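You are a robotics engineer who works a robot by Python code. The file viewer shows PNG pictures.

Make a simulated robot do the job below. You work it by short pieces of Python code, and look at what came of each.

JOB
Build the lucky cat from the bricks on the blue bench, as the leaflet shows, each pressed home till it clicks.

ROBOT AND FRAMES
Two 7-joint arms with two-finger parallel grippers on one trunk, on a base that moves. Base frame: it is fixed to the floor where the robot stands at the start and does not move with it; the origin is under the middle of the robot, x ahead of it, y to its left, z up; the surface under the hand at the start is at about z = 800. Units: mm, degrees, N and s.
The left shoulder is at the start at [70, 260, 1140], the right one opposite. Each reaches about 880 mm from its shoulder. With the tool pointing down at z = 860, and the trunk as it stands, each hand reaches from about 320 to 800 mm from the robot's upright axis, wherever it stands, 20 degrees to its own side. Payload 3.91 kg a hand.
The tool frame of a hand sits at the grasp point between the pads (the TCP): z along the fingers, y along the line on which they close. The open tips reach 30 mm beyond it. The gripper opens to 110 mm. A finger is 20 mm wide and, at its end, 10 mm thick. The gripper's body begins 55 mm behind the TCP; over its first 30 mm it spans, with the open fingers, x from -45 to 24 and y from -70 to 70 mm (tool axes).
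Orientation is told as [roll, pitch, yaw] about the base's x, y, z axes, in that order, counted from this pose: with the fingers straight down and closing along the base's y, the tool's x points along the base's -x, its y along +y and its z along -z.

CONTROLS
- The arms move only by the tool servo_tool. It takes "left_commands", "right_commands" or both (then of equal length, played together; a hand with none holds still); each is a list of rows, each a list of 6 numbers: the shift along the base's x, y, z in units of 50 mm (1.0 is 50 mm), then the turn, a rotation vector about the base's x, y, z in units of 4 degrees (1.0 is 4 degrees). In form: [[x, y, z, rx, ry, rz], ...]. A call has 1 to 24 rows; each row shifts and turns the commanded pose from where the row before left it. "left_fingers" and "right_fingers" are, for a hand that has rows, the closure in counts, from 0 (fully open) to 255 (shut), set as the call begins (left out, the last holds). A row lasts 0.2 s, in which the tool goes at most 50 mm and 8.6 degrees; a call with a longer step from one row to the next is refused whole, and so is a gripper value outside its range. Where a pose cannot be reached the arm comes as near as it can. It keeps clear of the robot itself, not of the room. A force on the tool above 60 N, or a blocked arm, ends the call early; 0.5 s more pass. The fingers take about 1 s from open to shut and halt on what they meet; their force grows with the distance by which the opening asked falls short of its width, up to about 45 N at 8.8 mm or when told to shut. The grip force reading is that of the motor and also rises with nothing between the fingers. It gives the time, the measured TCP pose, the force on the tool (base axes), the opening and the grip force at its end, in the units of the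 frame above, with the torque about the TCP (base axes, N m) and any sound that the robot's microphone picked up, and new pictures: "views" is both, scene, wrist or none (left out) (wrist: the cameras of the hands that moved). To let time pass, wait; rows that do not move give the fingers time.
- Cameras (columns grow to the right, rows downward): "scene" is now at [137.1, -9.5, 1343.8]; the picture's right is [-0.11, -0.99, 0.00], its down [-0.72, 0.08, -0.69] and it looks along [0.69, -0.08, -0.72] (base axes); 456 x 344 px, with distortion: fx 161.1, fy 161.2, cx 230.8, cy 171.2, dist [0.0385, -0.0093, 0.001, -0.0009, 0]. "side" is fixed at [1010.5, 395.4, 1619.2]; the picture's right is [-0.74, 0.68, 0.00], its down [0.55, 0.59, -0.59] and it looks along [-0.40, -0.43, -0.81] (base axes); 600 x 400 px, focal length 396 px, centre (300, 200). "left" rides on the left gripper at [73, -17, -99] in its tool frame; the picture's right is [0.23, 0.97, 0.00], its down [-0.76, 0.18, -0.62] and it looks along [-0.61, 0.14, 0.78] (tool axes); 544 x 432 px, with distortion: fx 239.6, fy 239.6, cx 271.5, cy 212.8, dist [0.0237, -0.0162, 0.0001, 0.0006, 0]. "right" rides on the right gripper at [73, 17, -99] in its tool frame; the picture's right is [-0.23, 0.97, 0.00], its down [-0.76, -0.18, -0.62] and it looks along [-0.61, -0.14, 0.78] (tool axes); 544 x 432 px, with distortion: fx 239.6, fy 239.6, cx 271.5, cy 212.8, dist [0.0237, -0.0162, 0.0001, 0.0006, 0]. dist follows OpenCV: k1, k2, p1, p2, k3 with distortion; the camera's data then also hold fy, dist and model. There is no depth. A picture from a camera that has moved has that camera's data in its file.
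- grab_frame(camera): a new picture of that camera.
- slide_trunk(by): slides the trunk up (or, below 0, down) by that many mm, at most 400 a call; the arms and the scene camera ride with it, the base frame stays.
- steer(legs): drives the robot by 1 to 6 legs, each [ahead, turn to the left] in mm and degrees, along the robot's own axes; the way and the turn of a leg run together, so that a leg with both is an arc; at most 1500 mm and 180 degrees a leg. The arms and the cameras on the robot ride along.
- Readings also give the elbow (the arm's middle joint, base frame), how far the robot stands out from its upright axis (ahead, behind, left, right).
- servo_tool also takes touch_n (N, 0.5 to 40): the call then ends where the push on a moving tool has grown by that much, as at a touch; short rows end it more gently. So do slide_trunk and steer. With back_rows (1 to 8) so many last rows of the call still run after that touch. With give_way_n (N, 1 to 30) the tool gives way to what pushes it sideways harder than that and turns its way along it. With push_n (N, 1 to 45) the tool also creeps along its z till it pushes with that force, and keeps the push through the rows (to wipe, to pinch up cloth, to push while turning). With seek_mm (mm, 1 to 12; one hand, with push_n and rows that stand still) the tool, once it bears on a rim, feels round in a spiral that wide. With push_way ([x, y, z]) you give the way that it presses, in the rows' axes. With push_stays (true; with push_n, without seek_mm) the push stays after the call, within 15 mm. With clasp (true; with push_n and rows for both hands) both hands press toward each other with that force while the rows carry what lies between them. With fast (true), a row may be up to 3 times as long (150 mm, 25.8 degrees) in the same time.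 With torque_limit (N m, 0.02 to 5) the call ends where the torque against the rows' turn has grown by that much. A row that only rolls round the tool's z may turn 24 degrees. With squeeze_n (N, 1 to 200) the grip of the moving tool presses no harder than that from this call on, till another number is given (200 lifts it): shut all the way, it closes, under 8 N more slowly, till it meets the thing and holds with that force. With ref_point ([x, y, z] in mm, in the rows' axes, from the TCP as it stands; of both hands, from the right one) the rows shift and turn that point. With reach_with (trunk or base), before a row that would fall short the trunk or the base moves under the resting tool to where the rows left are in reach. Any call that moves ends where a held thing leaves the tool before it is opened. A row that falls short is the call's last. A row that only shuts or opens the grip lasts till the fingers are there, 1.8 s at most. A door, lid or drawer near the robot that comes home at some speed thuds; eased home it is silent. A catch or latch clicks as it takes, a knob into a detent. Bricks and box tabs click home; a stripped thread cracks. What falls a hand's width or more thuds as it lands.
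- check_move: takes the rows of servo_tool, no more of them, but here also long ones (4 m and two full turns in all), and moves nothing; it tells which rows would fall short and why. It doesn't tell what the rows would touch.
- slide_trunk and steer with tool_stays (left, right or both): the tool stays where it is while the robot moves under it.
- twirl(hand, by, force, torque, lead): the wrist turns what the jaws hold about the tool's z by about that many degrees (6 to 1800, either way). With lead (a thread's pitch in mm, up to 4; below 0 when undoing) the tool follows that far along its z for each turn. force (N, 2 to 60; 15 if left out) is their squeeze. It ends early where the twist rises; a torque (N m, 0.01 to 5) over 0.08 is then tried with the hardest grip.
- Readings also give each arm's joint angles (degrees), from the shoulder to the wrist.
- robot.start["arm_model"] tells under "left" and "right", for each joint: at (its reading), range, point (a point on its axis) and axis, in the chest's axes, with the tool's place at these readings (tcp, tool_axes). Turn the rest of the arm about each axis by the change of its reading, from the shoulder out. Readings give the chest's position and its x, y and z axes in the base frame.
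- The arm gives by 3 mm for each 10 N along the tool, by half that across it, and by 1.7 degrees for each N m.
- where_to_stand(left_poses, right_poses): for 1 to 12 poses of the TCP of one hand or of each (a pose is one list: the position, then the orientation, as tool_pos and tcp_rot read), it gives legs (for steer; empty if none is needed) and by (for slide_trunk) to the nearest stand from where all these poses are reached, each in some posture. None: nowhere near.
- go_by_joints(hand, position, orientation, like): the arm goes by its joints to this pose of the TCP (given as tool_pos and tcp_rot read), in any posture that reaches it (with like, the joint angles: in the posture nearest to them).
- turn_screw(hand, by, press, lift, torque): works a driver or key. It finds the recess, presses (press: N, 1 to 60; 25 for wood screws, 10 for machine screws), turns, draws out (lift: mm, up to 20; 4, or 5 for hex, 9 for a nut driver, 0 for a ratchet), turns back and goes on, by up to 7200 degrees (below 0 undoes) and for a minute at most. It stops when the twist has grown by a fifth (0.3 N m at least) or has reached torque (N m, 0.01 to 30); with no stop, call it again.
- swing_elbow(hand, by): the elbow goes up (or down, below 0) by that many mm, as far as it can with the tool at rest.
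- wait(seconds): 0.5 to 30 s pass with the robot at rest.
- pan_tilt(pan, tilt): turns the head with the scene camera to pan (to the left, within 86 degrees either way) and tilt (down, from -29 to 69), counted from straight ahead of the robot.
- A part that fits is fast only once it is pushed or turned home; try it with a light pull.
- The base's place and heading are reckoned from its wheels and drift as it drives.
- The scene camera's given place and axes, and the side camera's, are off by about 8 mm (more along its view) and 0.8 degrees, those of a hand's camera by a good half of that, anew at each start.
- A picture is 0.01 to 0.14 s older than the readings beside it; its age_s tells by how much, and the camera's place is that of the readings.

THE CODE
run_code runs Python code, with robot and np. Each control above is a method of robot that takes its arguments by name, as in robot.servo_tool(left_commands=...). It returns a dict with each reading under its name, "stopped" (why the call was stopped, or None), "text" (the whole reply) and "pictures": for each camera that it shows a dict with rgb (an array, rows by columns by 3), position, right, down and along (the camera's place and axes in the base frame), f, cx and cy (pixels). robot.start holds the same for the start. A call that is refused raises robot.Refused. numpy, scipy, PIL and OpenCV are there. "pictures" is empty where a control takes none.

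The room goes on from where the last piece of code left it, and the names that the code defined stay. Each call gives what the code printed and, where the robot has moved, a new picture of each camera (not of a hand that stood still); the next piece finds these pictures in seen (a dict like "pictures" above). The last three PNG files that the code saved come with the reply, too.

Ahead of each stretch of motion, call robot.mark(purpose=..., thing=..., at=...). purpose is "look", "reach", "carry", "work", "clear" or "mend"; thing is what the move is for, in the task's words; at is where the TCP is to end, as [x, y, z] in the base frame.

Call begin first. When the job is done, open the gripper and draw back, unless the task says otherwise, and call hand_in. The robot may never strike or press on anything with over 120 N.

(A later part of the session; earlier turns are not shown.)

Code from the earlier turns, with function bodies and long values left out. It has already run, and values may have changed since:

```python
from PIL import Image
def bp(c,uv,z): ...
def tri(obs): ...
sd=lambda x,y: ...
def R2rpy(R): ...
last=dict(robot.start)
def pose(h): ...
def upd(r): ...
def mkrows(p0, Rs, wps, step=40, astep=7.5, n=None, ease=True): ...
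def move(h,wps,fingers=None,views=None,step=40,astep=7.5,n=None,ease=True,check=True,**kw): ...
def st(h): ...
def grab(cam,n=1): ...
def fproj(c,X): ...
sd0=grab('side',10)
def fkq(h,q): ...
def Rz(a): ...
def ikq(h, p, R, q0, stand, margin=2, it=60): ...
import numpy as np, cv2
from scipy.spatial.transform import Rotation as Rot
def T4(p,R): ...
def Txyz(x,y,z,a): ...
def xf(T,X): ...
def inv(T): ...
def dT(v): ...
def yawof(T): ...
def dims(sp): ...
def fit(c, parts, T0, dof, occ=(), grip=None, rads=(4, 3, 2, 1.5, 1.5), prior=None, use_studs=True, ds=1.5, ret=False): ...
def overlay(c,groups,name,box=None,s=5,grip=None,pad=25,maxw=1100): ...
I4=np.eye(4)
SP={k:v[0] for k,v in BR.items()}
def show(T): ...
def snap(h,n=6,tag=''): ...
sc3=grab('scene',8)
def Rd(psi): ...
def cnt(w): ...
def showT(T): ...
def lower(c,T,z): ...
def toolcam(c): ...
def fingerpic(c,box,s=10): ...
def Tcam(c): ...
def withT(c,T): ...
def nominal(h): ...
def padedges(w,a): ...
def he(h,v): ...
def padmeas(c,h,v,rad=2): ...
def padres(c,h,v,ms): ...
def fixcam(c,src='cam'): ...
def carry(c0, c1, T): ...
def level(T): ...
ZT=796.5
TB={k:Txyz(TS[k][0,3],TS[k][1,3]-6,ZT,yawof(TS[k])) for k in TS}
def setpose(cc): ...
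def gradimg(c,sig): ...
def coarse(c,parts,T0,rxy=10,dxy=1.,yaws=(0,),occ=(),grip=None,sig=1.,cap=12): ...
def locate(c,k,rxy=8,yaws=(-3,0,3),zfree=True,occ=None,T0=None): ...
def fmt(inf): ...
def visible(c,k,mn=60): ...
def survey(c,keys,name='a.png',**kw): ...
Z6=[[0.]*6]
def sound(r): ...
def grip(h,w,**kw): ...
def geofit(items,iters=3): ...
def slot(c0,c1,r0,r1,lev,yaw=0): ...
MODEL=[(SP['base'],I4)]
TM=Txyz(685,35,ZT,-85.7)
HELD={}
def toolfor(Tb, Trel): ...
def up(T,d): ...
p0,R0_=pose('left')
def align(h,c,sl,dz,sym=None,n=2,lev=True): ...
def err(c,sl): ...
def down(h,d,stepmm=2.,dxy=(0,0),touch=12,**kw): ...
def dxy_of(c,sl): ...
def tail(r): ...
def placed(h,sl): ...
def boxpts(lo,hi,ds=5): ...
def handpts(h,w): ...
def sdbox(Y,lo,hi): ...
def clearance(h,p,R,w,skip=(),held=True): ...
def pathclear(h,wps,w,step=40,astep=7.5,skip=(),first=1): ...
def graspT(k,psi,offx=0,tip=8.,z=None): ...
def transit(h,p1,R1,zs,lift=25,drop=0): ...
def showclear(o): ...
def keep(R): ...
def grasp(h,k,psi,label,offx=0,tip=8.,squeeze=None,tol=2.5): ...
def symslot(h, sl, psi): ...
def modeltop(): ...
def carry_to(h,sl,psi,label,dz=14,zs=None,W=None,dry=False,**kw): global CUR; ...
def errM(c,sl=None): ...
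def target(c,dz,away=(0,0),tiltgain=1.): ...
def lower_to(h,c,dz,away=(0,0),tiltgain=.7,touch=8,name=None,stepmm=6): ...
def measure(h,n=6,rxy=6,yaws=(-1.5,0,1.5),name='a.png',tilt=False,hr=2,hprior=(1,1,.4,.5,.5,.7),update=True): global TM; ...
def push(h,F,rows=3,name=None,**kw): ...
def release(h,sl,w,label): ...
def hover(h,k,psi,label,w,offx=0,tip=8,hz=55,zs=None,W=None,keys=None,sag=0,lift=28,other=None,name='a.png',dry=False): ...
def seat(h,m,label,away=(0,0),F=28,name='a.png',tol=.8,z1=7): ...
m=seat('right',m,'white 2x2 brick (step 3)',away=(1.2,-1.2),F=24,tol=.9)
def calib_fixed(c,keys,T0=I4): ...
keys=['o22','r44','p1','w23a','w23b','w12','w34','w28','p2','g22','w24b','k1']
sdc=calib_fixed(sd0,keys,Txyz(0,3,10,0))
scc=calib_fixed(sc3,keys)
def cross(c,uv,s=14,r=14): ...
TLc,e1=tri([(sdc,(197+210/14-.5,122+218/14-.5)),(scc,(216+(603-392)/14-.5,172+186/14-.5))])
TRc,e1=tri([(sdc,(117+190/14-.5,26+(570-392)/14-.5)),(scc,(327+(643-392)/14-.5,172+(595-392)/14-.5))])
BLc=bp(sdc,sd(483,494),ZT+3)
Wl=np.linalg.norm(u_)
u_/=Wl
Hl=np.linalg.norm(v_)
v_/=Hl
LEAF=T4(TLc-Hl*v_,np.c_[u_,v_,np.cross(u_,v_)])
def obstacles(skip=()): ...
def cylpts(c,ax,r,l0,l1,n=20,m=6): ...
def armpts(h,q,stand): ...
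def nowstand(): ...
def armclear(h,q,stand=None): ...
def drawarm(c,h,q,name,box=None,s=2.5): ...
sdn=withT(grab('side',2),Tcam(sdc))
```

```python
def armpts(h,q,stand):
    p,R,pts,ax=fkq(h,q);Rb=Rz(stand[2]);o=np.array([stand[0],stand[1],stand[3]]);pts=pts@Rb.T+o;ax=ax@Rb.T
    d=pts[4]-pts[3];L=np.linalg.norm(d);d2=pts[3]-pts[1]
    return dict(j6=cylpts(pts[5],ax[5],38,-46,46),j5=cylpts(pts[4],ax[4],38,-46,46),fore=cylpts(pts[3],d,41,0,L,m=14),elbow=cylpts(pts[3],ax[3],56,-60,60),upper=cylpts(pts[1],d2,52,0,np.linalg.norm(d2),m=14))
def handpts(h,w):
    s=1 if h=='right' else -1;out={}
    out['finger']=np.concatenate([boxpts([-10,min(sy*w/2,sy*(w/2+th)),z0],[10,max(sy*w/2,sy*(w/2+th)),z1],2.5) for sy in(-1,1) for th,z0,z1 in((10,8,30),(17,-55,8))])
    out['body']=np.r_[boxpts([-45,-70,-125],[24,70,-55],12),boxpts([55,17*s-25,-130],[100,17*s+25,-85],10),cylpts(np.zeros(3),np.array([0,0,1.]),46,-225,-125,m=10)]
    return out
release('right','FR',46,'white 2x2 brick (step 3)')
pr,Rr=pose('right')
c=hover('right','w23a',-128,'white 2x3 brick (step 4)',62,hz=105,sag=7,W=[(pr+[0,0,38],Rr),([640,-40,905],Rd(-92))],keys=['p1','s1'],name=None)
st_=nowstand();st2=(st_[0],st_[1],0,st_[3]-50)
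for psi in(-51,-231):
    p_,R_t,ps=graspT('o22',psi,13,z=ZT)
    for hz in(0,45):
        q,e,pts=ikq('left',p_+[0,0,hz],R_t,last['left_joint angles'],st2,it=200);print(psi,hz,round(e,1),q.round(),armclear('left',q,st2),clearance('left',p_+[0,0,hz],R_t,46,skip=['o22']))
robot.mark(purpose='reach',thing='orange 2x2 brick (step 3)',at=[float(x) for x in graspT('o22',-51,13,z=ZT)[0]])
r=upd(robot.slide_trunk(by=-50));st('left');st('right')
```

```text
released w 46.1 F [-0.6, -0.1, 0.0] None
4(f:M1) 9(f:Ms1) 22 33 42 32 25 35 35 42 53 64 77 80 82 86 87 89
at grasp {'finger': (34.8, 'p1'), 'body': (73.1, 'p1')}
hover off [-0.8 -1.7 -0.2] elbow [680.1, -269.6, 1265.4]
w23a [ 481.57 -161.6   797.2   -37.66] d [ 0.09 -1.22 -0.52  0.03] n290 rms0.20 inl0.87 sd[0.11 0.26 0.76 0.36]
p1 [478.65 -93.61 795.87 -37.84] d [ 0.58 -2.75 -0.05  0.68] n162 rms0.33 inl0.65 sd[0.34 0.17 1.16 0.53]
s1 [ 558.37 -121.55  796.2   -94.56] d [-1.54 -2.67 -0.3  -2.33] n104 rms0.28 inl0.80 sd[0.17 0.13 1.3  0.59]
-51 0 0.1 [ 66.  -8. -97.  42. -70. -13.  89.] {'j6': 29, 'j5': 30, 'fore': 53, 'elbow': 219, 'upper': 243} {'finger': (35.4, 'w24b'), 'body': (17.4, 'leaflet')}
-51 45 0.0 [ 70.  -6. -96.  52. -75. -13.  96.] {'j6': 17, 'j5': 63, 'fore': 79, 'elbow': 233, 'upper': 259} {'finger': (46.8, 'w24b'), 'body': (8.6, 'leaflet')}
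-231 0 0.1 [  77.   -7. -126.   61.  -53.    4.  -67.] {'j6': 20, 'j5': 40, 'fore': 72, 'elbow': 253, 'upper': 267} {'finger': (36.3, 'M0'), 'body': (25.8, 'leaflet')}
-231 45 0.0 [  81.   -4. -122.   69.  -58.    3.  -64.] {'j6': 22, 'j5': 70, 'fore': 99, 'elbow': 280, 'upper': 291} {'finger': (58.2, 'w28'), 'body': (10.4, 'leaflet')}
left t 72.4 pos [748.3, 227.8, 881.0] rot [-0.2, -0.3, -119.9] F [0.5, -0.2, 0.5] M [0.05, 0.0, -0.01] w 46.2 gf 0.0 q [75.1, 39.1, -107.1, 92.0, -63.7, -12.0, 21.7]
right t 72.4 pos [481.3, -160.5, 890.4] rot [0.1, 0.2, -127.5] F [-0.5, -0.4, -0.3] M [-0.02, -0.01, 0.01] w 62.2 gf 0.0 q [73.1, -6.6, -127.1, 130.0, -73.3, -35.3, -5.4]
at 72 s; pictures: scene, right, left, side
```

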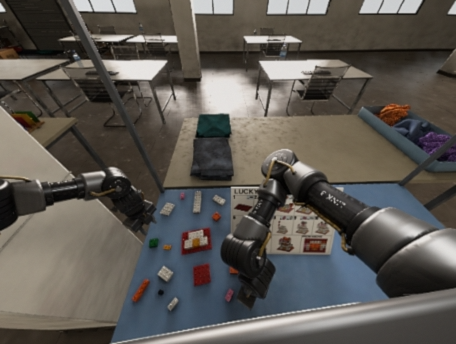

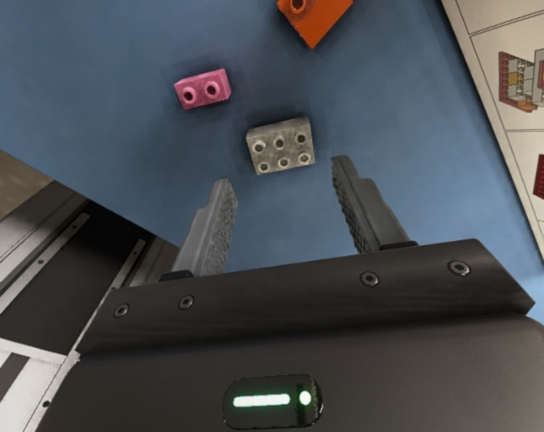

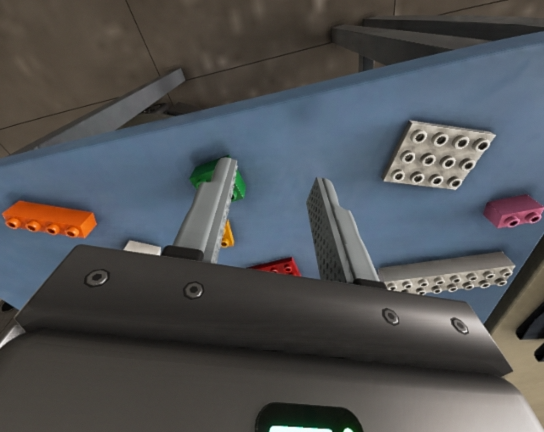

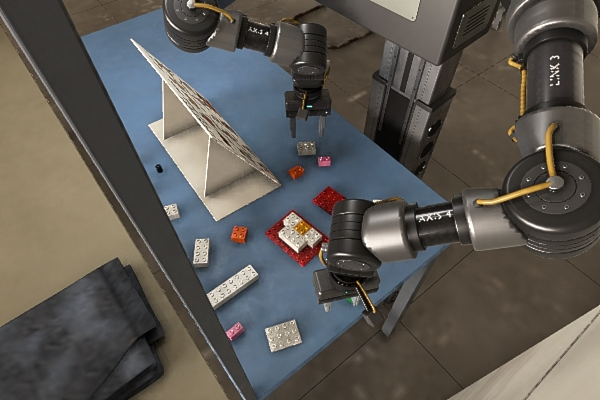

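```python
p_,R_t,ps=graspT('o22',-51,13,z=ZT);print(p_,ps)
W=[([790,90,885],Rd(-80)),(p_+[2,16,36],R_t)];showclear(pathclear('left',W,46))
robot.mark(purpose='reach',thing='orange 2x2 brick (step 3)',at=[float(x) for x in p_])
r=move('left',W);c=fixcam(snap('left',tag='hover o22'));setpose(c);st('left');print(armclear('left',last['left_joint angles']))
keep(survey(c,['o22','w24b','w28','w23c','k12'],name=None))
X=xf(LEAF,[[0,v,0] for v in np.linspace(0,300,31)]+[[u,0,0] for u in np.linspace(0,200,21)])
im=cv2.resize(c['rgb'],None,fx=2,fy=2)
for u in (fproj(c,X)+.5)*2: cv2.circle(im,(int(u[0]),int(u[1])),2,(255,0,0),-1)
Image.fromarray(im[:640]).save('a.png')
```

```text
[798.34 -75.17 834.5 ] -50.916678029000586
34 34 35 37 40 45 53 58 56 52 52 52 41 34 30 29 27 25 25 23 22 22
left t 75.0 pos [np.float64(801.7025037779072), np.float64(-57.92106244073888), np.float64(868.5969903748075)] rot [np.float64(0.048689063800423184), np.float64(0.4081401968720209), np.float64(-51.08798997391492)] F [-0.7, 0.0, 0.7] M [0.0, -0.01, 0.01] w 46.2 gf 0.1 q [70.3, -4.0, -98.7, 53.4, -72.8, -11.4, 96.1]
{'j6': 25, 'j5': 62, 'fore': 83, 'elbow': 243, 'upper': 265}
o22 [791.51 -62.44 795.26  38.91] d [ 1.36  2.64 -0.23 -0.17] n205 rms0.22 inl0.87 sd[0.1  0.29 0.61 0.45]
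w24b [884.2  -81.54 796.4   51.74] d [ 2.33 -0.65 -0.1  -0.51] n175 rms0.24 inl0.79 sd[0.14 1.16 1.1  0.62]
w28 [888.69  32.9  795.95  -3.23] d [ 1.74  1.09 -0.9  -0.15] n712 rms0.20 inl0.91 sd[0.19 0.09 0.22 0.06]
Traceback (most recent call last):
  File "code57", line 9, in <module>
    for u in (fproj(c,X)+.5)*2: cv2.circle(im,(int(u[0]),int(u[1])),2,(255,0,0),-1)
                                ~~~~~~~~~~^^^^^^^^^^^^^^^^^^^^^^^^^^^^^^^^^^^^^^^^^
cv2.error: OpenCV(4.12.0) :-1: error: (-5:Bad argument) in function 'circle'
> Overload resolution failed:
>  - Can't parse 'center'. Sequence item with index 0 has a wrong type
>  - Can't parse 'center'. Sequence item with index 0 has a wrong type
at 75 s; pictures: scene, left, side
```

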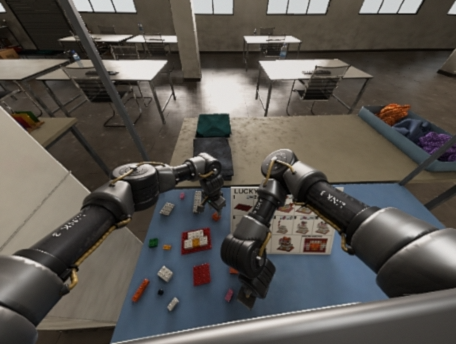

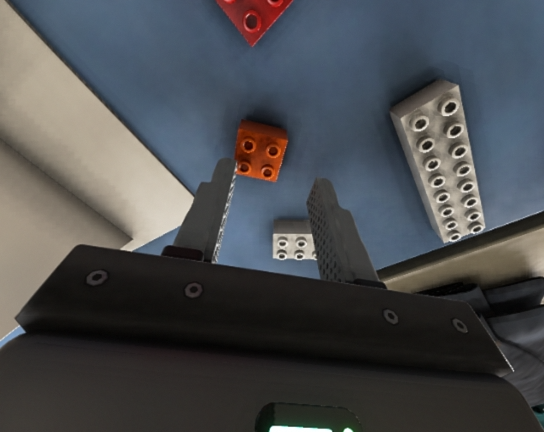

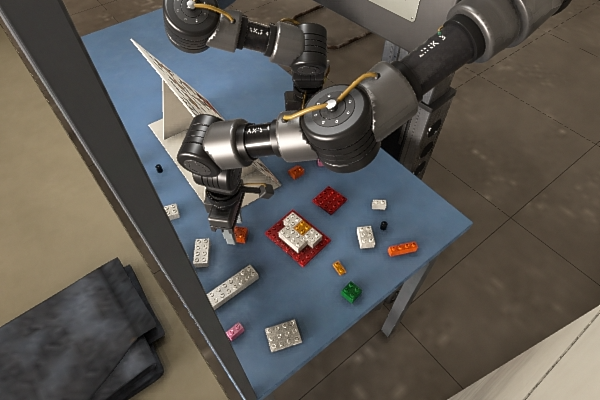

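```python
p_,R_t,ps=graspT('o22',-51,13,z=ZT)
r=move('left',[(p_+[0,0,25],R_t)],n=2,ease=False)
c=grasp('left','o22',-51,'orange 2x2 brick (step 3)',offx=13,tol=1.7)
p0,R0_=pose('left')
W=[(p0+[0,10,22],R0_),(p0+[-15,40,48],Rd(-60)),([722,-24,884],Rd(-84))]
carry_to('left','O',-86.4,'orange 2x2 brick (step 3)',dz=30,W=W,dry=True)
```

```text
open [  12.47   -2.15   35.79 -179.79    0.14   89.75] n242 rms0.28 inl0.80 sd[0.07 0.21 0.38 0.29] F [-0.3, 0.6, 0.0]
Traceback (most recent call last):
  File "code58", line 4, in <module>
    c=grasp('left','o22',-51,'orange 2x2 brick (step 3)',offx=13,tol=1.7)
  File "code44", line 15, in grasp
    overlay(c,[[(SP[k],T)]],'a.png',grip=c['grip'],s=5);raise RuntimeError('not as expected')
                                                        ^^^^^^^^^^^^^^^^^^^^^^^^^^^^^^^^^^^^^
RuntimeError: not as expected
at 77 s; pictures: scene, left, side, a.png
```

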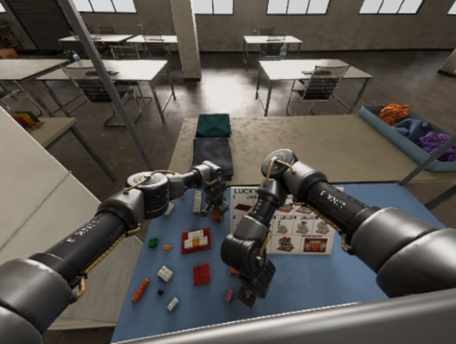

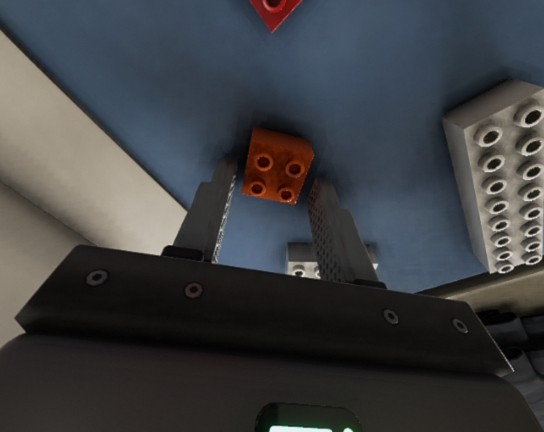

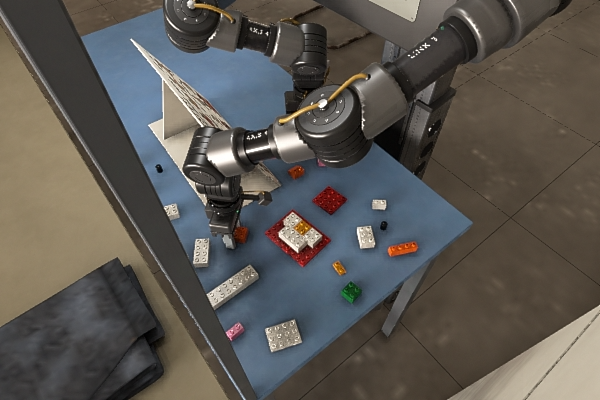

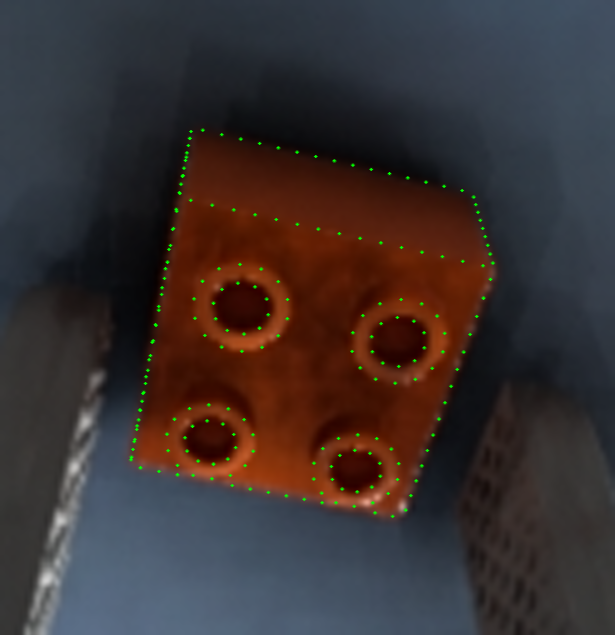

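```python
def close_on(h,k,offx=0,tip=8.,squeeze=None,c=None,maxdev=4.5,thr=.9):
    if c is None: c=fixcam(snap(h,n=4,tag='at '+k))
    setpose(c);T,inf=locate(c,k,rxy=4,yaws=(0,));rel=inv(c['Te'])@T
    print(' open',showT(rel),fmt(inf),'F',last[h+'_ft_force'],'ztab',round(T[2,3],1))
    dev=rel[:3,3]-[offx,0,30+tip]
    if not(inf['inl']>.5 and np.abs(dev).max()<maxdev):
        overlay(c,[[(SP[k],T)]],'a.png',grip=c['grip'],s=5);raise RuntimeError('not as expected')
    kw={} if squeeze is None else dict(squeeze_n=squeeze)
    if max(abs(dev[0]),abs(dev[2]),abs(dev[1])/3)>thr:
        d=c['Te'][:3,:3]@dev;rows=[[float(x) for x in d/50]+[0,0,0]]+Z6*3
        r=upd(robot.servo_tool(**{h+'_commands':rows,h+'_fingers':255},**kw));rel[:3,3]-=dev
        if last[h+'_gripper_force']<.8*min(squeeze or 45,45): r=grip(h,0,**kw)
    else: r=grip(h,0,**kw)
    c=fixcam(snap(h,n=6,tag='grip '+k));setpose(c)
    rel[1,3]=.3
    T,inf=locate(c,k,rxy=2,yaws=(0,),T0=c['Te']@rel);HELD[h]=(k,inv(c['Te'])@T)
    print(' shut',showT(HELD[h][1]),fmt(inf),'w',last[h+'_gripper_width'],last[h+'_gripper_force'],'ztab',round(T[2,3],1))
    return c
def grasp(h,k,psi,label,offx=0,tip=8.,squeeze=None,tol=None,**kw):
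    p_,R_t,psi=graspT(k,psi,offx,tip,z=np.clip(TB[k][2,3],ZT-.7,ZT+.7))
    robot.mark(purpose='reach',thing=label,at=[float(x) for x in p_])
    p0,_=pose(h);hz=dims(SP[k])[2]+4.3-tip+8
    W=([(p_+[0,0,hz],R_t)] if p0[2]>p_[2]+hz+5 else [])+[(p_,R_t)]
    r=move(h,W,step=18)
    return close_on(h,k,offx,tip,squeeze,**kw)
c=close_on('left','o22',13,8)
p0,R0_=pose('left')
W=[(p0+[0,10,22],R0_),(p0+[-15,40,48],Rd(-60)),([722,-24,884],Rd(-84))]
carry_to('left','O',-86.4,'orange 2x2 brick (step 3)',dz=30,W=W,dry=True)
```

```text
open [  12.47   -2.15   35.78 -179.79    0.14   89.75] n241 rms0.29 inl0.79 sd[0.07 0.21 0.38 0.29] F [-0.3, 0.6, 0.0] ztab 796.9
 shut [  13.72    0.2    37.18 -179.79    0.14   88.6 ] n203 rms0.37 inl0.61 sd[0.12 0.25 0.49 0.46] w 30.7 45.2 ztab 797.7
25 26 25 20 18 24 26 25 22 20 19 17 12(h:Ms1) 7(h:Ms1)
seat {'finger': (2.8, 'Ms0'), 'body': (42.6, 'leaflet')}
7 every row is in reach
at 78 s; pictures: scene, left, side
```

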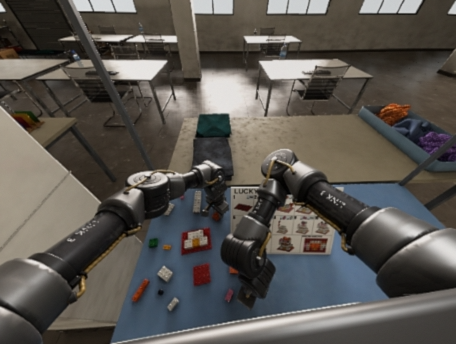

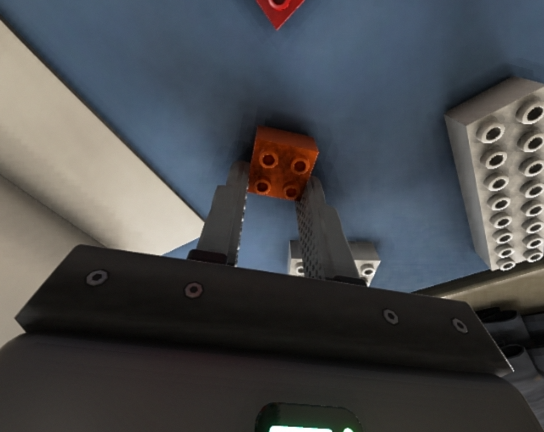

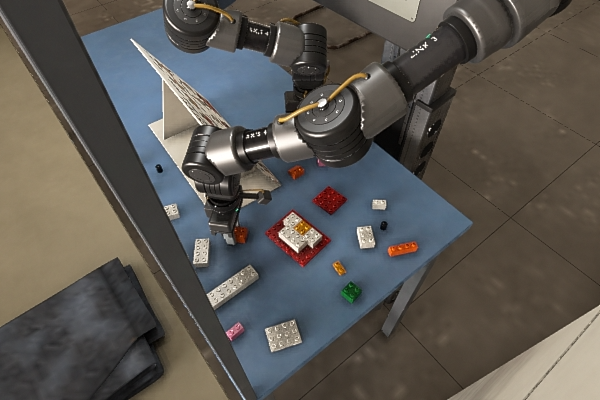

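```python
m=carry_to('left','O',-86.4,'orange 2x2 brick (step 3)',dz=30,W=W,step=25);print(errM(m),armclear('left',last['left_joint angles']))
```

```text
25 26 25 20 18 24 26 25 22 20 19 17 12(h:Ms1) 7(h:Ms1)
seat {'finger': (2.8, 'Ms0'), 'body': (42.6, 'leaflet')}
 held o22 [  13.8     0.3    37.31 -179.62   -0.02   88.52] n249 rms0.40 inl0.61 sd[0.16 0.19 0.29 0.35 0.4  0.39]
 model [689.82  32.96 797.75 -86.23] n1055 rms0.32 inl0.78 sd[0.05 0.03 0.14 0.07] Te [709.5 -29.  872.6] [ -0.1  -0.1 -87.9]
err [ 0.19 -1.44 31.14  0.26  0.14 -0.14]
[ 1.44  0.19 31.14 -0.14  0.26 -0.14] {'j6': 55, 'j5': 88, 'fore': 127, 'elbow': 306, 'upper': 314}
at 80 s; pictures: scene, left, side, a.png
```

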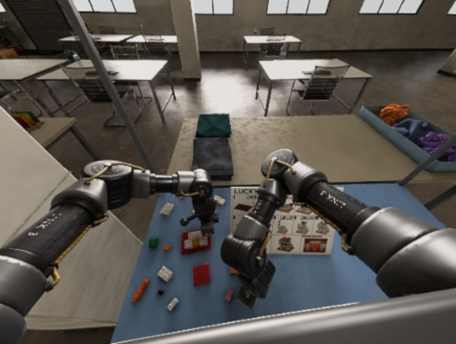

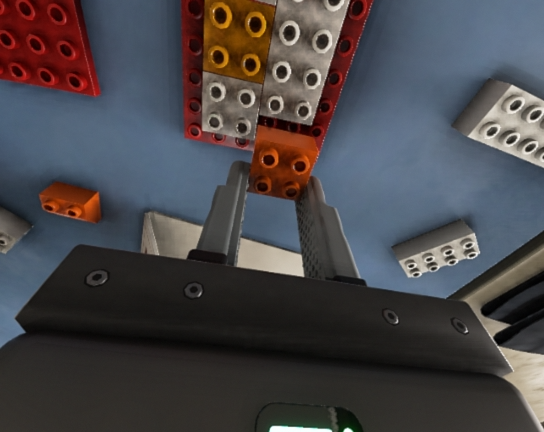

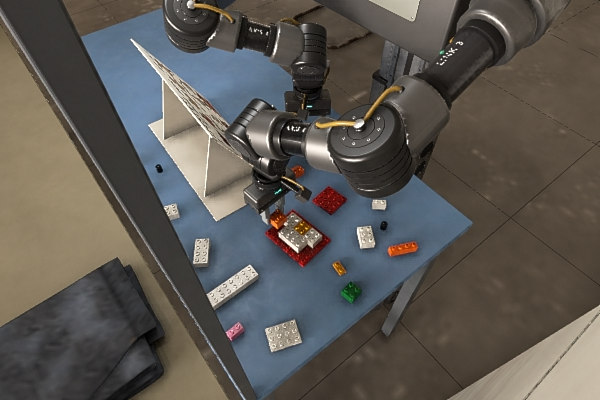

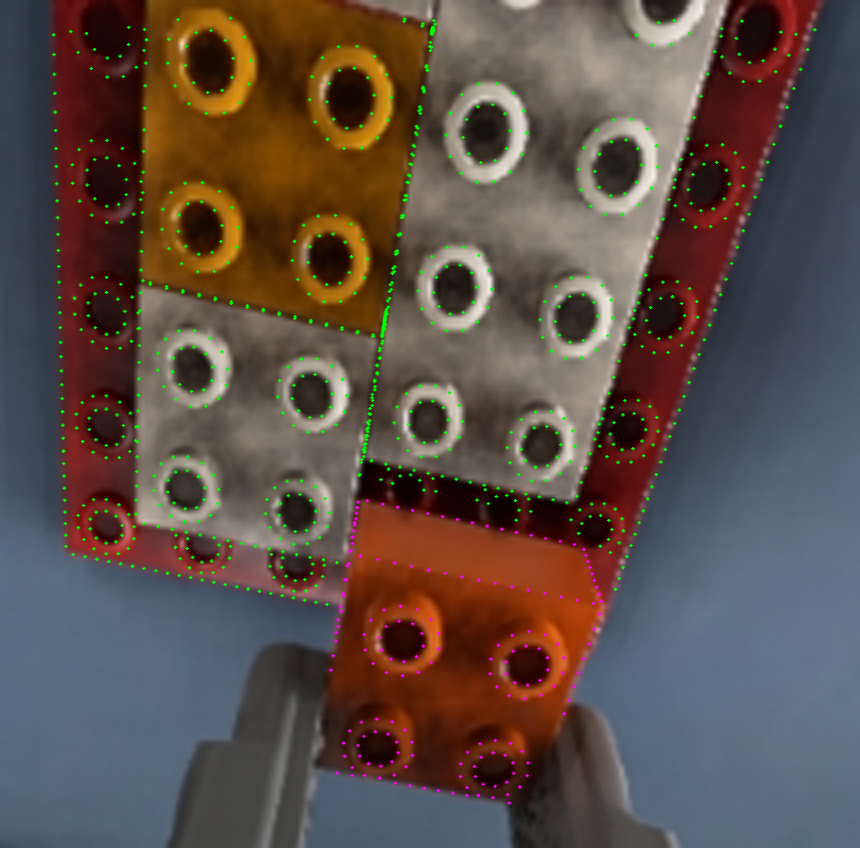

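```python
def refit_held(c,pitches=(-6,-3,0,3,6),name='a.png',rolls=(0,)):
    h=c['hand'];k,Trel=HELD[h];mo=[(sp,c['TM']@t) for sp,t in MODEL] if 'TM' in c else [];best=None
    d=[0,1,2,3,4] if SP[k][2]=='r' else list(range(6));hh=dims(SP[k])[2]
    for a in pitches:
        R_=Rot.from_euler('y',a,degrees=True).as_matrix();T=Trel.copy();ctr=xf(Trel,[0,0,hh]);T=T4(ctr,R_)@T4(-ctr,np.eye(3))@T
        Tb,inf=fit(c,[(SP[k],I4)],c['Te']@T,d,mo,c['grip'],rads=(2,2,1.5,1.5,1.2),prior=[3,3,3,8,8,3],ds=1.)
        print(a,showT(inv(c['Te'])@Tb),fmt(inf))
        if best is None or inf['inl']>best[0]: best=(inf['inl'],Tb)
    if name: overlay(c,[[(SP[k],best[1])]],name,grip=c['grip'],s=9,pad=8)
    return best[1]
Tb=refit_held(m)
```

```text
-6 [  13.46   -0.46   38.06 -179.6    -2.39   89.69] n232 rms0.31 inl0.67 sd[0.3  0.27 0.45 0.49 0.77 0.56]
-3 [  13.55   -0.3    37.93 -179.52   -2.     89.46] n232 rms0.32 inl0.65 sd[0.31 0.28 0.45 0.5  0.79 0.57]
0 [  13.62   -0.22   37.82 -179.46   -1.78   89.35] n231 rms0.32 inl0.63 sd[0.3  0.28 0.45 0.5  0.78 0.56]
3 [  13.7    -0.2    37.71 -179.37   -1.65   89.08] n232 rms0.33 inl0.66 sd[0.29 0.28 0.45 0.51 0.76 0.57]
6 [  13.79   -0.18   37.59 -179.27   -1.52   88.89] n234 rms0.34 inl0.66 sd[0.28 0.29 0.45 0.52 0.76 0.58]
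at 80 s; pictures: a.png
```

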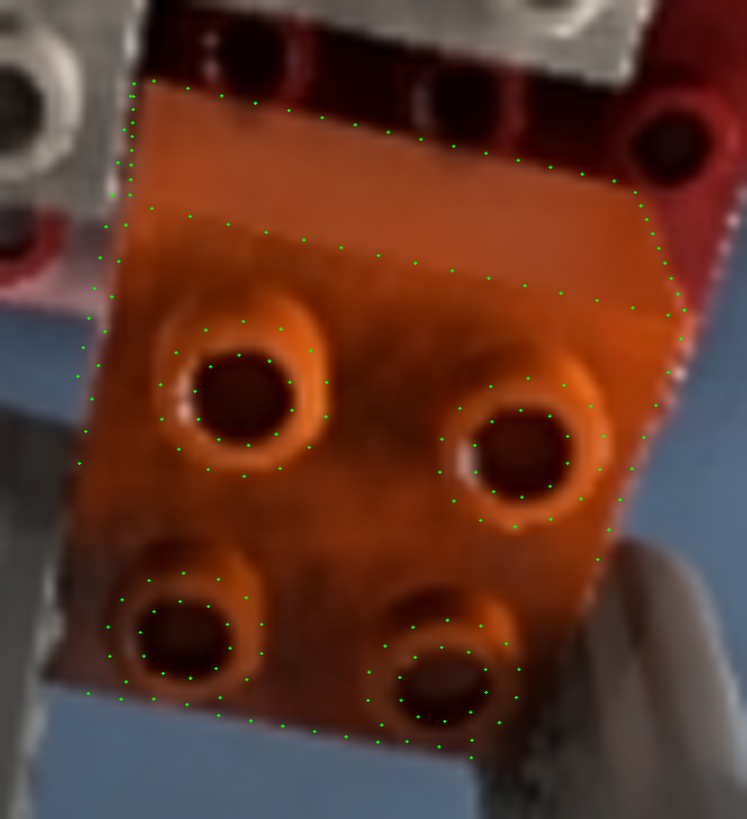

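```python
def snaprel(Trel,keep_pitch=False):
    R=Trel[:3,:3];Rn=np.round(R)
    T=Trel.copy();T[:3,:3]=Rn;return T
def fit_tool(c,k,Trel,prior,mo=(),rads=(2,2,1.5,1.5,1.2)):
    # pose changes about the tool's axes, at the brick's top centre
    hh=dims(SP[k])[2];ctr=xf(Trel,[0,0,hh*.7]);A=T4(ctr,np.eye(3));d=[0,1,2,3,4] if SP[k][2]=='r' else list(range(6))
    T,inf=fit(c,[(SP[k],inv(A)@Trel)],c['Te']@A,d,mo,c['grip'],rads=rads,prior=prior,ds=1.)
    return T@inv(A)@Trel,inf
def showrel(T):
    Rn=np.round(T[:3,:3]) if abs(abs(T[0,0])-.7)>.2 else T[:3,:3]
    return np.r_[T[:3,3],np.degrees(Rot.from_matrix(T[:3,:3]@Rn.T).as_rotvec())].round(2)
T0=snaprel(HELD['left'][1]);T0[1,3]=.45;ims=[]
for pr in([2,.15,2,.1,2,.1],[2,.3,2,.1,2,3]):
    Tb,inf=fit_tool(m,'o22',T0,pr);print(showrel(inv(m['Te'])@Tb),fmt(inf));ims.append(overlay(m,[[(SP['o22'],Tb)]],None,grip=m['grip'],s=8,box=(240,115,330,210)))
Image.fromarray(np.hstack(ims)).save('a.png')
```

```text
[13.55  0.44 37.85  0.01  0.43 -0.02] n232 rms0.27 inl0.66 sd[0.2  0.08 0.4  0.1  0.48 0.1 ]
[13.48  0.54 38.02 -0.    0.46 -0.76] n230 rms0.24 inl0.70 sd[0.2  0.1  0.4  0.1  0.45 0.41]
at 80 s; pictures: a.png
```

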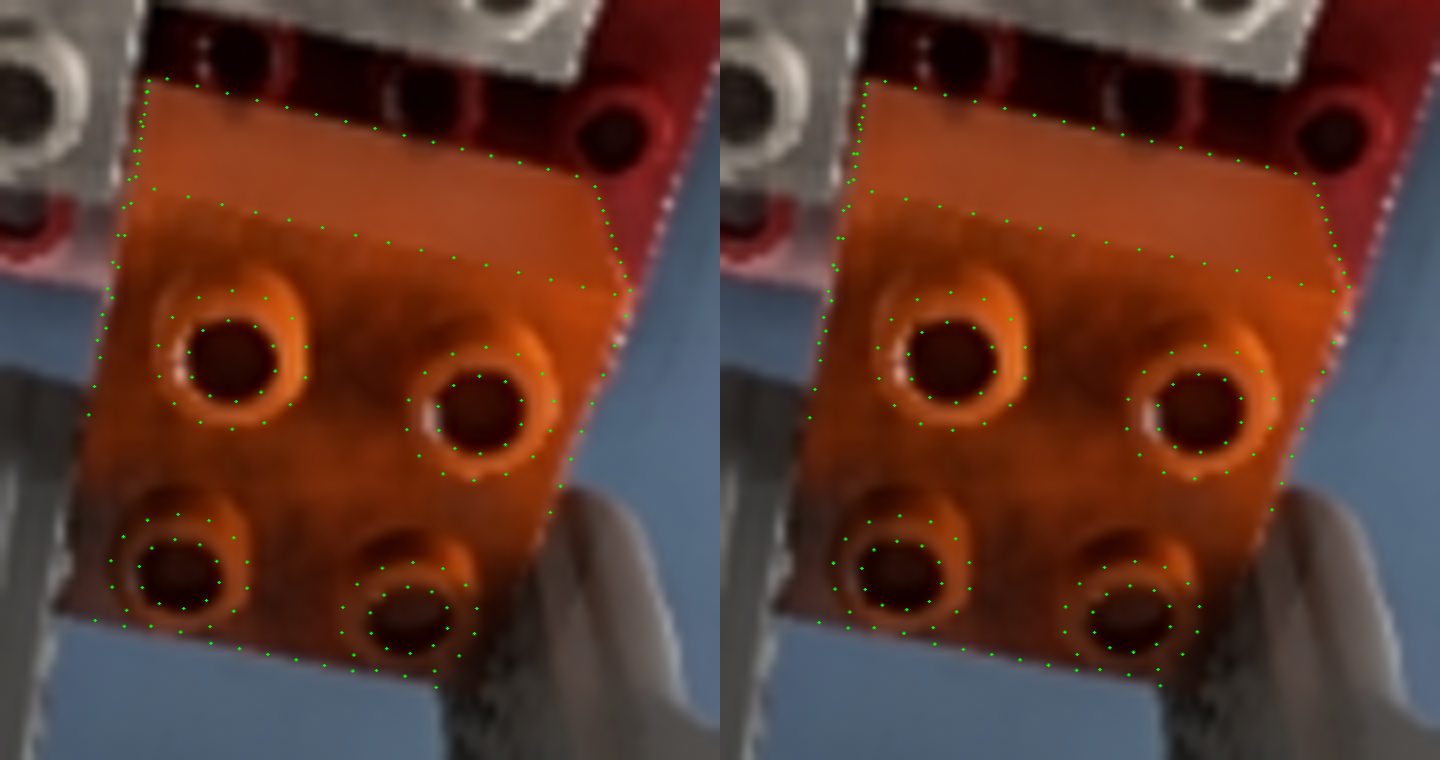

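```python
YOFF={'left':.45,'right':-.05};YAW0={'left':-.25,'right':-.05}
def nomrel(h,k,Trel,pitch=None):
    T=Trel.copy()
    Rn=np.diag([1.,-1,-1]) if SP[k][2]=='r' else np.round(Trel[:3,:3])
    if pitch is None: pitch=0
    T[:3,:3]=Rz(YAW0[h])@Rot.from_euler('y',pitch,degrees=True).as_matrix()@Rn;T[1,3]=YOFF[h];return T
def measure(h,n=6,rxy=6,yaws=(-1.5,0,1.5),name='a.png',tilt=False,hprior=(1.,.2,.5,.15,.8,.35),update=True,nominal=True):
    global TM
    c=fixcam(snap(h,n=n));setpose(c);occ=[]
    if HELD.get(h): k,Trel=HELD[h];Tb=c['Te']@Trel;occ=[(SP[k],Tb)]
    T,s_=coarse(c,MODEL,TM,rxy,1.,yaws,occ,c['grip']) if rxy else (TM,0)
    T,inf=fit(c,MODEL,T,[0,1,2,5],occ,c['grip'],rads=(3,2,1.5,1.5))
    if HELD.get(h):
        mo=[(sp,T@t) for sp,t in MODEL]
        Tb,infb=fit_tool(c,k,nomrel(h,k,Trel) if nominal else Trel,list(hprior),mo)
        occ=[(SP[k],Tb)];c['Tb']=Tb;c['rel']=inv(c['Te'])@Tb;c['binf']=infb
        print(' held',k,showrel(c['rel']),fmt(infb))
        if update and infb['inl']>.55: HELD[h]=(k,c['rel'])
    print(' model',show(T),fmt(inf),'Te',c['Te'][:3,3].round(1),R2rpy(c['Te'][:3,:3]).round(1))
    if tilt:
        T6,inf6=fit(c,MODEL,T,range(6),occ,c['grip'],rads=(1.5,1.5));print('  6dof',showT(T6),fmt(inf6));c['TM6']=T6
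    c['TM']=T;c['minf']=inf
    if inf['inl']>.5: TM=T
    if name: overlay(c,[[(sp,T@t) for sp,t in MODEL]]+([occ] if occ else []),name,grip=c['grip'],s=4,pad=12,maxw=800)
    return c
HELD['left']=('o22',inv(m['Te'])@Tb)
m=measure('left',rxy=1,name=None);print(errM(m))
m=seat('left',m,'orange 2x2 brick (step 3)',away=(1.1,1.1),F=24,tol=.9)
```

```text
held o22 [13.46  0.48 37.98  0.01  0.33 -0.4 ] n228 rms0.25 inl0.68 sd[0.16 0.09 0.32 0.14 0.41 0.27]
 model [689.82  32.95 797.75 -86.23] n1048 rms0.32 inl0.77 sd[0.05 0.03 0.14 0.07] Te [709.5 -29.  872.6] [ -0.1  -0.1 -87.9]
[ 1.79  0.36 30.46 -0.13  0.21 -1.22]
lower: stopped None F [-0.7, 0.5, 0.4] None
 held o22 [13.61  0.52 37.81 -0.    0.3  -0.31] n165 rms0.23 inl0.76 sd[0.22 0.11 0.35 0.15 0.52 0.28]
 model [689.62  33.72 795.42 -86.48] n931 rms0.35 inl0.69 sd[0.04 0.03 0.1  0.06] Te [709.  -27.7 846.3] [ -0.1  -0.2 -86.9]
err [ 1.06  0.12  6.58 -0.14  0.05 -0.1 ]
lower: stopped None F [-0.1, -0.1, 0.5] None
 held o22 [13.69  0.44 37.67 -0.    0.5  -0.38] n166 rms0.25 inl0.82 sd[0.22 0.11 0.36 0.15 0.53 0.27]
 model [688.88  31.43 797.05 -86.11] n903 rms0.36 inl0.67 sd[0.04 0.03 0.1  0.06] Te [708.6 -29.2 843.8] [ -0.2  -0.2 -86.8]
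err [ 0.25  0.05  2.63 -0.18  0.3  -0.27]
push: heard click stopped None F [1.2, 1.9, 19.0] M [0.22, 0.12, -0.04] heard: click
 held o22 [13.77  0.47 37.57 -0.    0.26 -0.3 ] n120 rms0.22 inl0.89 sd[0.27 0.12 0.39 0.15 0.56 0.3 ]
 model [688.56  32.28 796.12 -86.19] n881 rms0.35 inl0.68 sd[0.04 0.03 0.09 0.06] Te [708.1 -28.5 839.4] [ -0.    0.  -86.8]
err [ 0.15  0.08 -0.73 -0.01  0.29 -0.3 ]
at 82 s; pictures: scene, left, side, a.png
```

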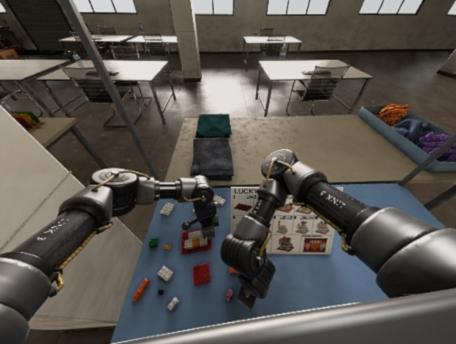

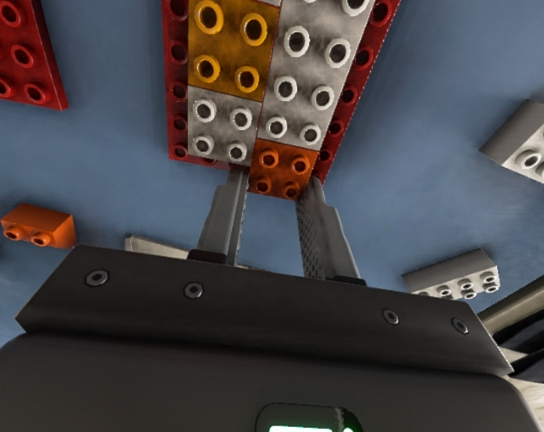

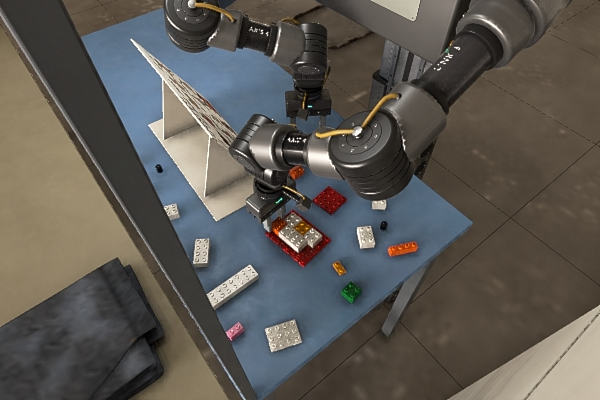

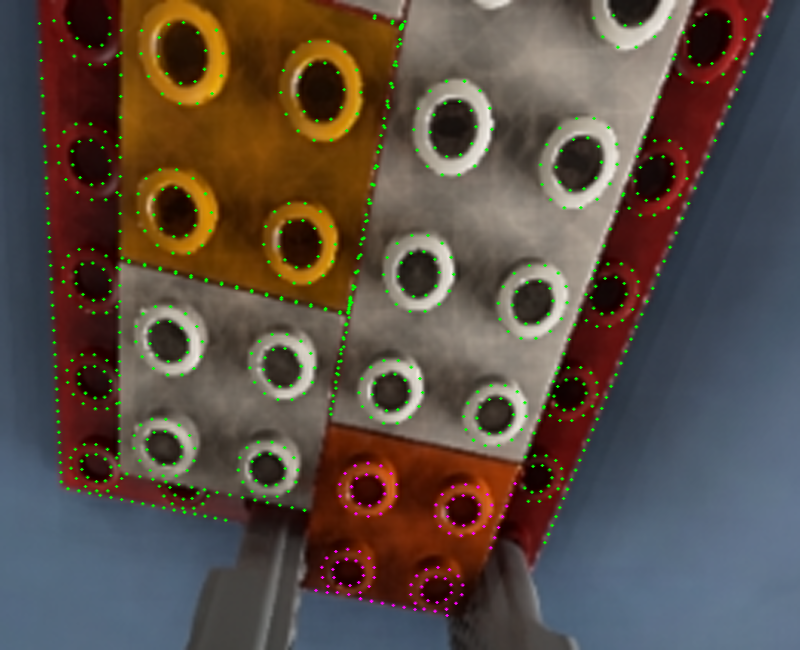

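```python
release('left','O',46,'orange 2x2 brick (step 3)')
pl,Rl=pose('left')
c=hover('left','w23b',-36,'white 2x3 brick (step 4)',62,sag=7,W=[(pl+[0,0,38],Rl),([690,10,895],Rd(-78))],keys=['y12','k1','o14','r44','w12'],name=None)
c=fixcam(snap('right'));setpose(c);keep(survey(c,['w23a'],name=None))
c=grasp('right','w23a',-128,'white 2x3 brick (step 4)')
p0,R0_=pose('right')
W=[(p0+[0,0,35],R0_),([560,-90,895],Rd(-110)),([680,5,890],Rd(-88))]
carry_to('right','B2',-86.2,'white 2x3 brick (step 4)',dz=12,W=W,dry=True)
```

```text
released w 45.7 F [0.4, -0.1, 2.3] None
5(f:M4) 10(f:Ms4) 18 30 34 39 38 38 37 37 37 42 52 46 42 41 41 41
at grasp {'finger': (28.2, 'k1'), 'body': (72.5, 'k1')}
hover off [-0.4  0.2 -0.7] elbow [641.7, 363.8, 1226.4]
w23b [575.4  144.15 795.87  53.79] d [-0.71  0.07  0.37  0.09] n299 rms0.16 inl0.89 sd[0.1  0.23 0.52 0.28]
y12 [671.66 157.92 796.45  77.31] d [-5.76  1.36 -0.05 -7.79] n49 rms0.22 inl0.70 sd[0.25 1.48 1.49 2.49]
k1 [519.87 151.49 793.34   0.  ] d [-0.93 -0.33 -1.61  0.  ] n90 rms0.43 inl0.58 sd[0.14 0.21 1.26]
o14 [535.82 223.3  795.8  -29.22] d [-1.27  0.02 -0.7   0.05] n181 rms0.26 inl0.74 sd[0.14 0.29 0.78 0.33]
r44 [558.33   6.84 795.67   4.49] d [ 1.65  0.09 -1.04  0.34] n445 rms0.32 inl0.81 sd[0.1  0.56 0.61 0.21]
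w12 [480.42 102.44 794.91 -45.34] d [-0.4  -0.12 -0.79 -0.43] n109 rms0.26 inl0.70 sd[0.29 0.41 0.99 0.69]
w23a [ 481.37 -161.96  797.78  -37.69] d [-0.2  -0.36  0.58 -0.03] n281 rms0.21 inl0.80 sd[0.09 0.25 0.54 0.34]
 open [  0.6    0.05  38.11 179.9   -0.08  89.94] n275 rms0.27 inl0.74 sd[0.08 0.21 0.32 0.32] F [0.1, 0.6, 0.0] ztab 796.2
 shut [  0.09  -0.13  38.18 179.9   -0.08  89.86] n240 rms0.30 inl0.72 sd[0.1  0.25 0.4  0.36] w 46.5 45.2 ztab 797.1
28 28 20 20 22 25 29 34 35 39 40 32 27 29 27 26 22 18 13 8(h:Ms4)
seat {'finger': (3.8, 'Ms2'), 'body': (88.8, 'Ms4')}
10 every row is in reach
at 88 s; pictures: scene, right, left, side
```

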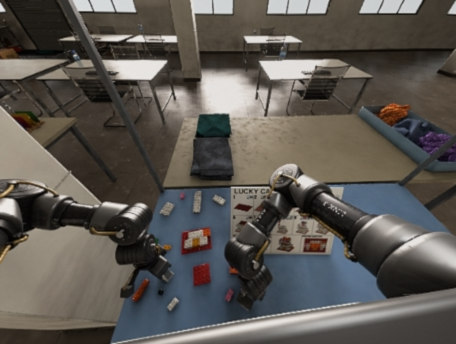

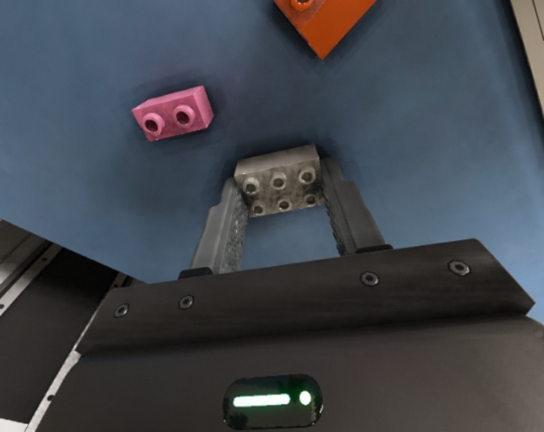

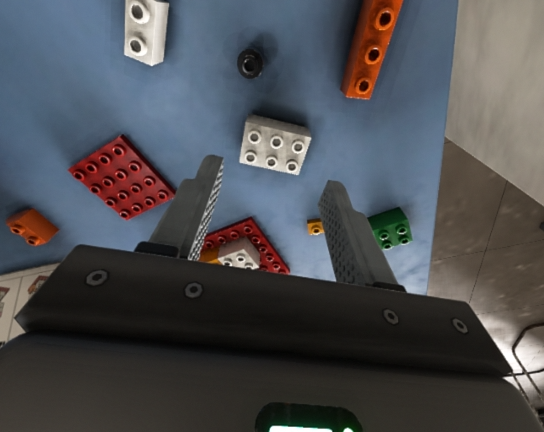

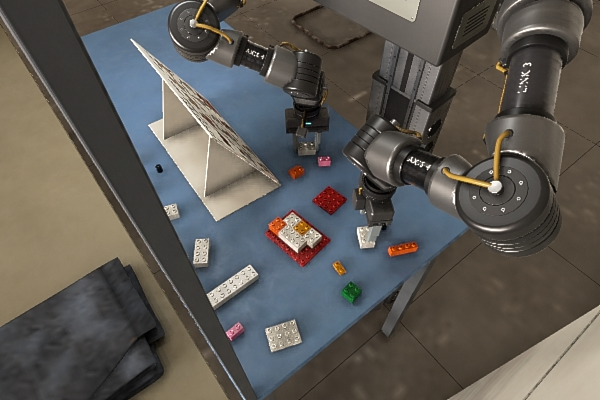

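```python
from scipy.spatial import cKDTree
def handsgap(h,wps,step=40,astep=7.5):
    o='left' if h=='right' else 'right';po,Ro=pose(o)
    Xo=np.concatenate([xf(T4(po,Ro),X) for X in handpts(o,last[o+'_gripper_width']).values()]+list(armpts(o,last[o+'_joint angles'],nowstand()).values()));tr=cKDTree(Xo)
    p,R=pose(h);Xh=np.concatenate(list(handpts(h,last[h+'_gripper_width']).values()))[::2];out=[]
    for rw in mkrows(p,R,wps,step,astep):
        p=p+np.array(rw[:3])*50;R=Rot.from_rotvec(np.radians(np.array(rw[3:])*4)).as_matrix()@R
        out.append(round(float(tr.query(xf(T4(p,R),Xh))[0].min())))
    return out
W=[(p0+[0,0,35],R0_),([570,-100,897],Rd(-118)),([660,-25,897],Rd(-100)),([688,8,888],Rd(-88))]
g=handsgap('right',W);print(g);assert min(g)>25
m=carry_to('right','B2',-86.2,'white 2x3 brick (step 4)',dz=12,W=W);print(errM(m))
```

```text
[141, 125, 102, 85, 75, 73, 63, 55, 55, 57]
28 28 20 22 23 28 32 37 37 30 29 22 19 33 31 29 25 21 14 8(h:Ms4)
seat {'finger': (3.8, 'Ms2'), 'body': (88.8, 'Ms4')}
 held w23a [ 0.28 -0.05 38.02  0.01  0.14 -0.06] n283 rms0.24 inl0.79 sd[0.19 0.09 0.29 0.14 0.39 0.24]
 model [690.31  31.12 796.43 -86.34] n1156 rms0.28 inl0.78 sd[0.03 0.05 0.14 0.06] Te [699.2  17.8 870.8] [  0.1   0.  -86.1]
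err [-0.02  2.46 10.78  0.19 -0.05  0.26]
[-2.46 -0.02 10.78  0.05  0.19  0.26]
at 91 s; pictures: scene, right, side, a.png
```

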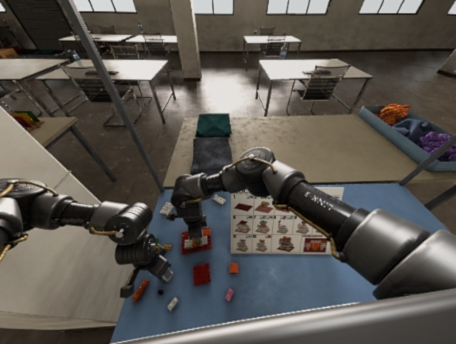

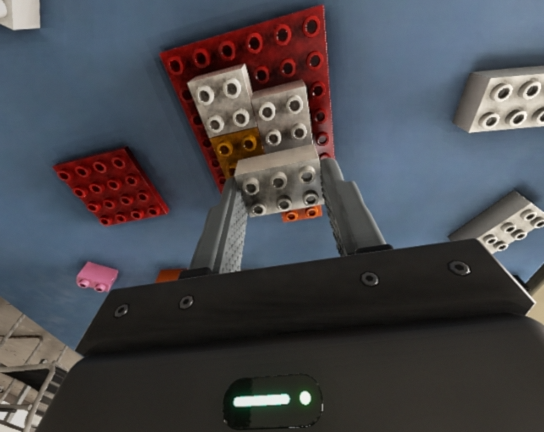

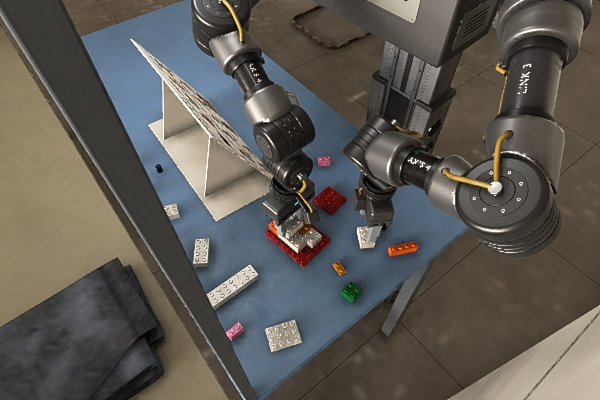

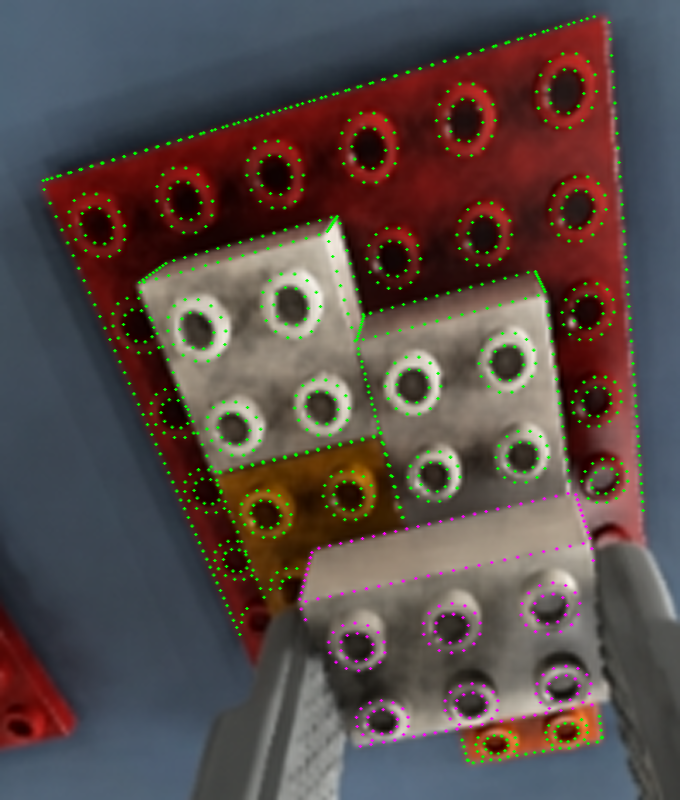

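```python
def seat(h,m,label,away=(0,0),F=28,name='a.png',tol=.9,z1=6.5):
    robot.mark(purpose='work',thing=label+': press home',at=[float(x) for x in toolfor(m['TM']@CUR,m['rel'])[0]])
    e=errM(m)
    if e[2]>z1+6 or np.abs(e[:2]).max()>1.5: m=lower_to(h,m,z1,away=away)
    e=errM(m)
    if e[2]>z1+6 or np.abs(e[:2]).max()>2.8: print('HALT before touch');return m
    m=lower_to(h,m,2.3,away=np.array(away)*.1,stepmm=2.5)
    e=errM(m)
    if np.abs(e[:2]).max()<tol and e[2]<4.6: m=push(h,F,name=name)
    else: print('HALT before push')
    return m
m=seat('right',m,'white 2x3 brick (step 4)',F=28,name=None)
```

```text
lower: stopped None F [-0.3, 0.2, 0.6] None
 held w23a [ 0.31 -0.06 37.91  0.01  0.06 -0.03] n272 rms0.23 inl0.76 sd[0.18 0.08 0.29 0.14 0.4  0.23]
 model [690.62  30.69 796.24 -86.43] n1148 rms0.29 inl0.78 sd[0.03 0.05 0.13 0.06] Te [699.4  15.3 866.6] [ -0.2  -0.5 -86.7]
err [-0.1  -0.36  6.8  -0.16 -0.42 -0.25]
lower: stopped None F [0.9, -1.0, 5.0] None
 held w23a [ 0.3  -0.06 37.92  0.01 -0.07 -0.06] n282 rms0.23 inl0.75 sd[0.18 0.08 0.28 0.14 0.42 0.24]
 model [690.12  31.65 796.32 -86.47] n1091 rms0.28 inl0.79 sd[0.03 0.04 0.12 0.06] Te [699.4  14.5 864. ] [  0.1   0.3 -86.3]
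err [1.24 0.22 4.18 0.08 0.22 0.28]
HALT before push
at 92 s; pictures: scene, right, side
```

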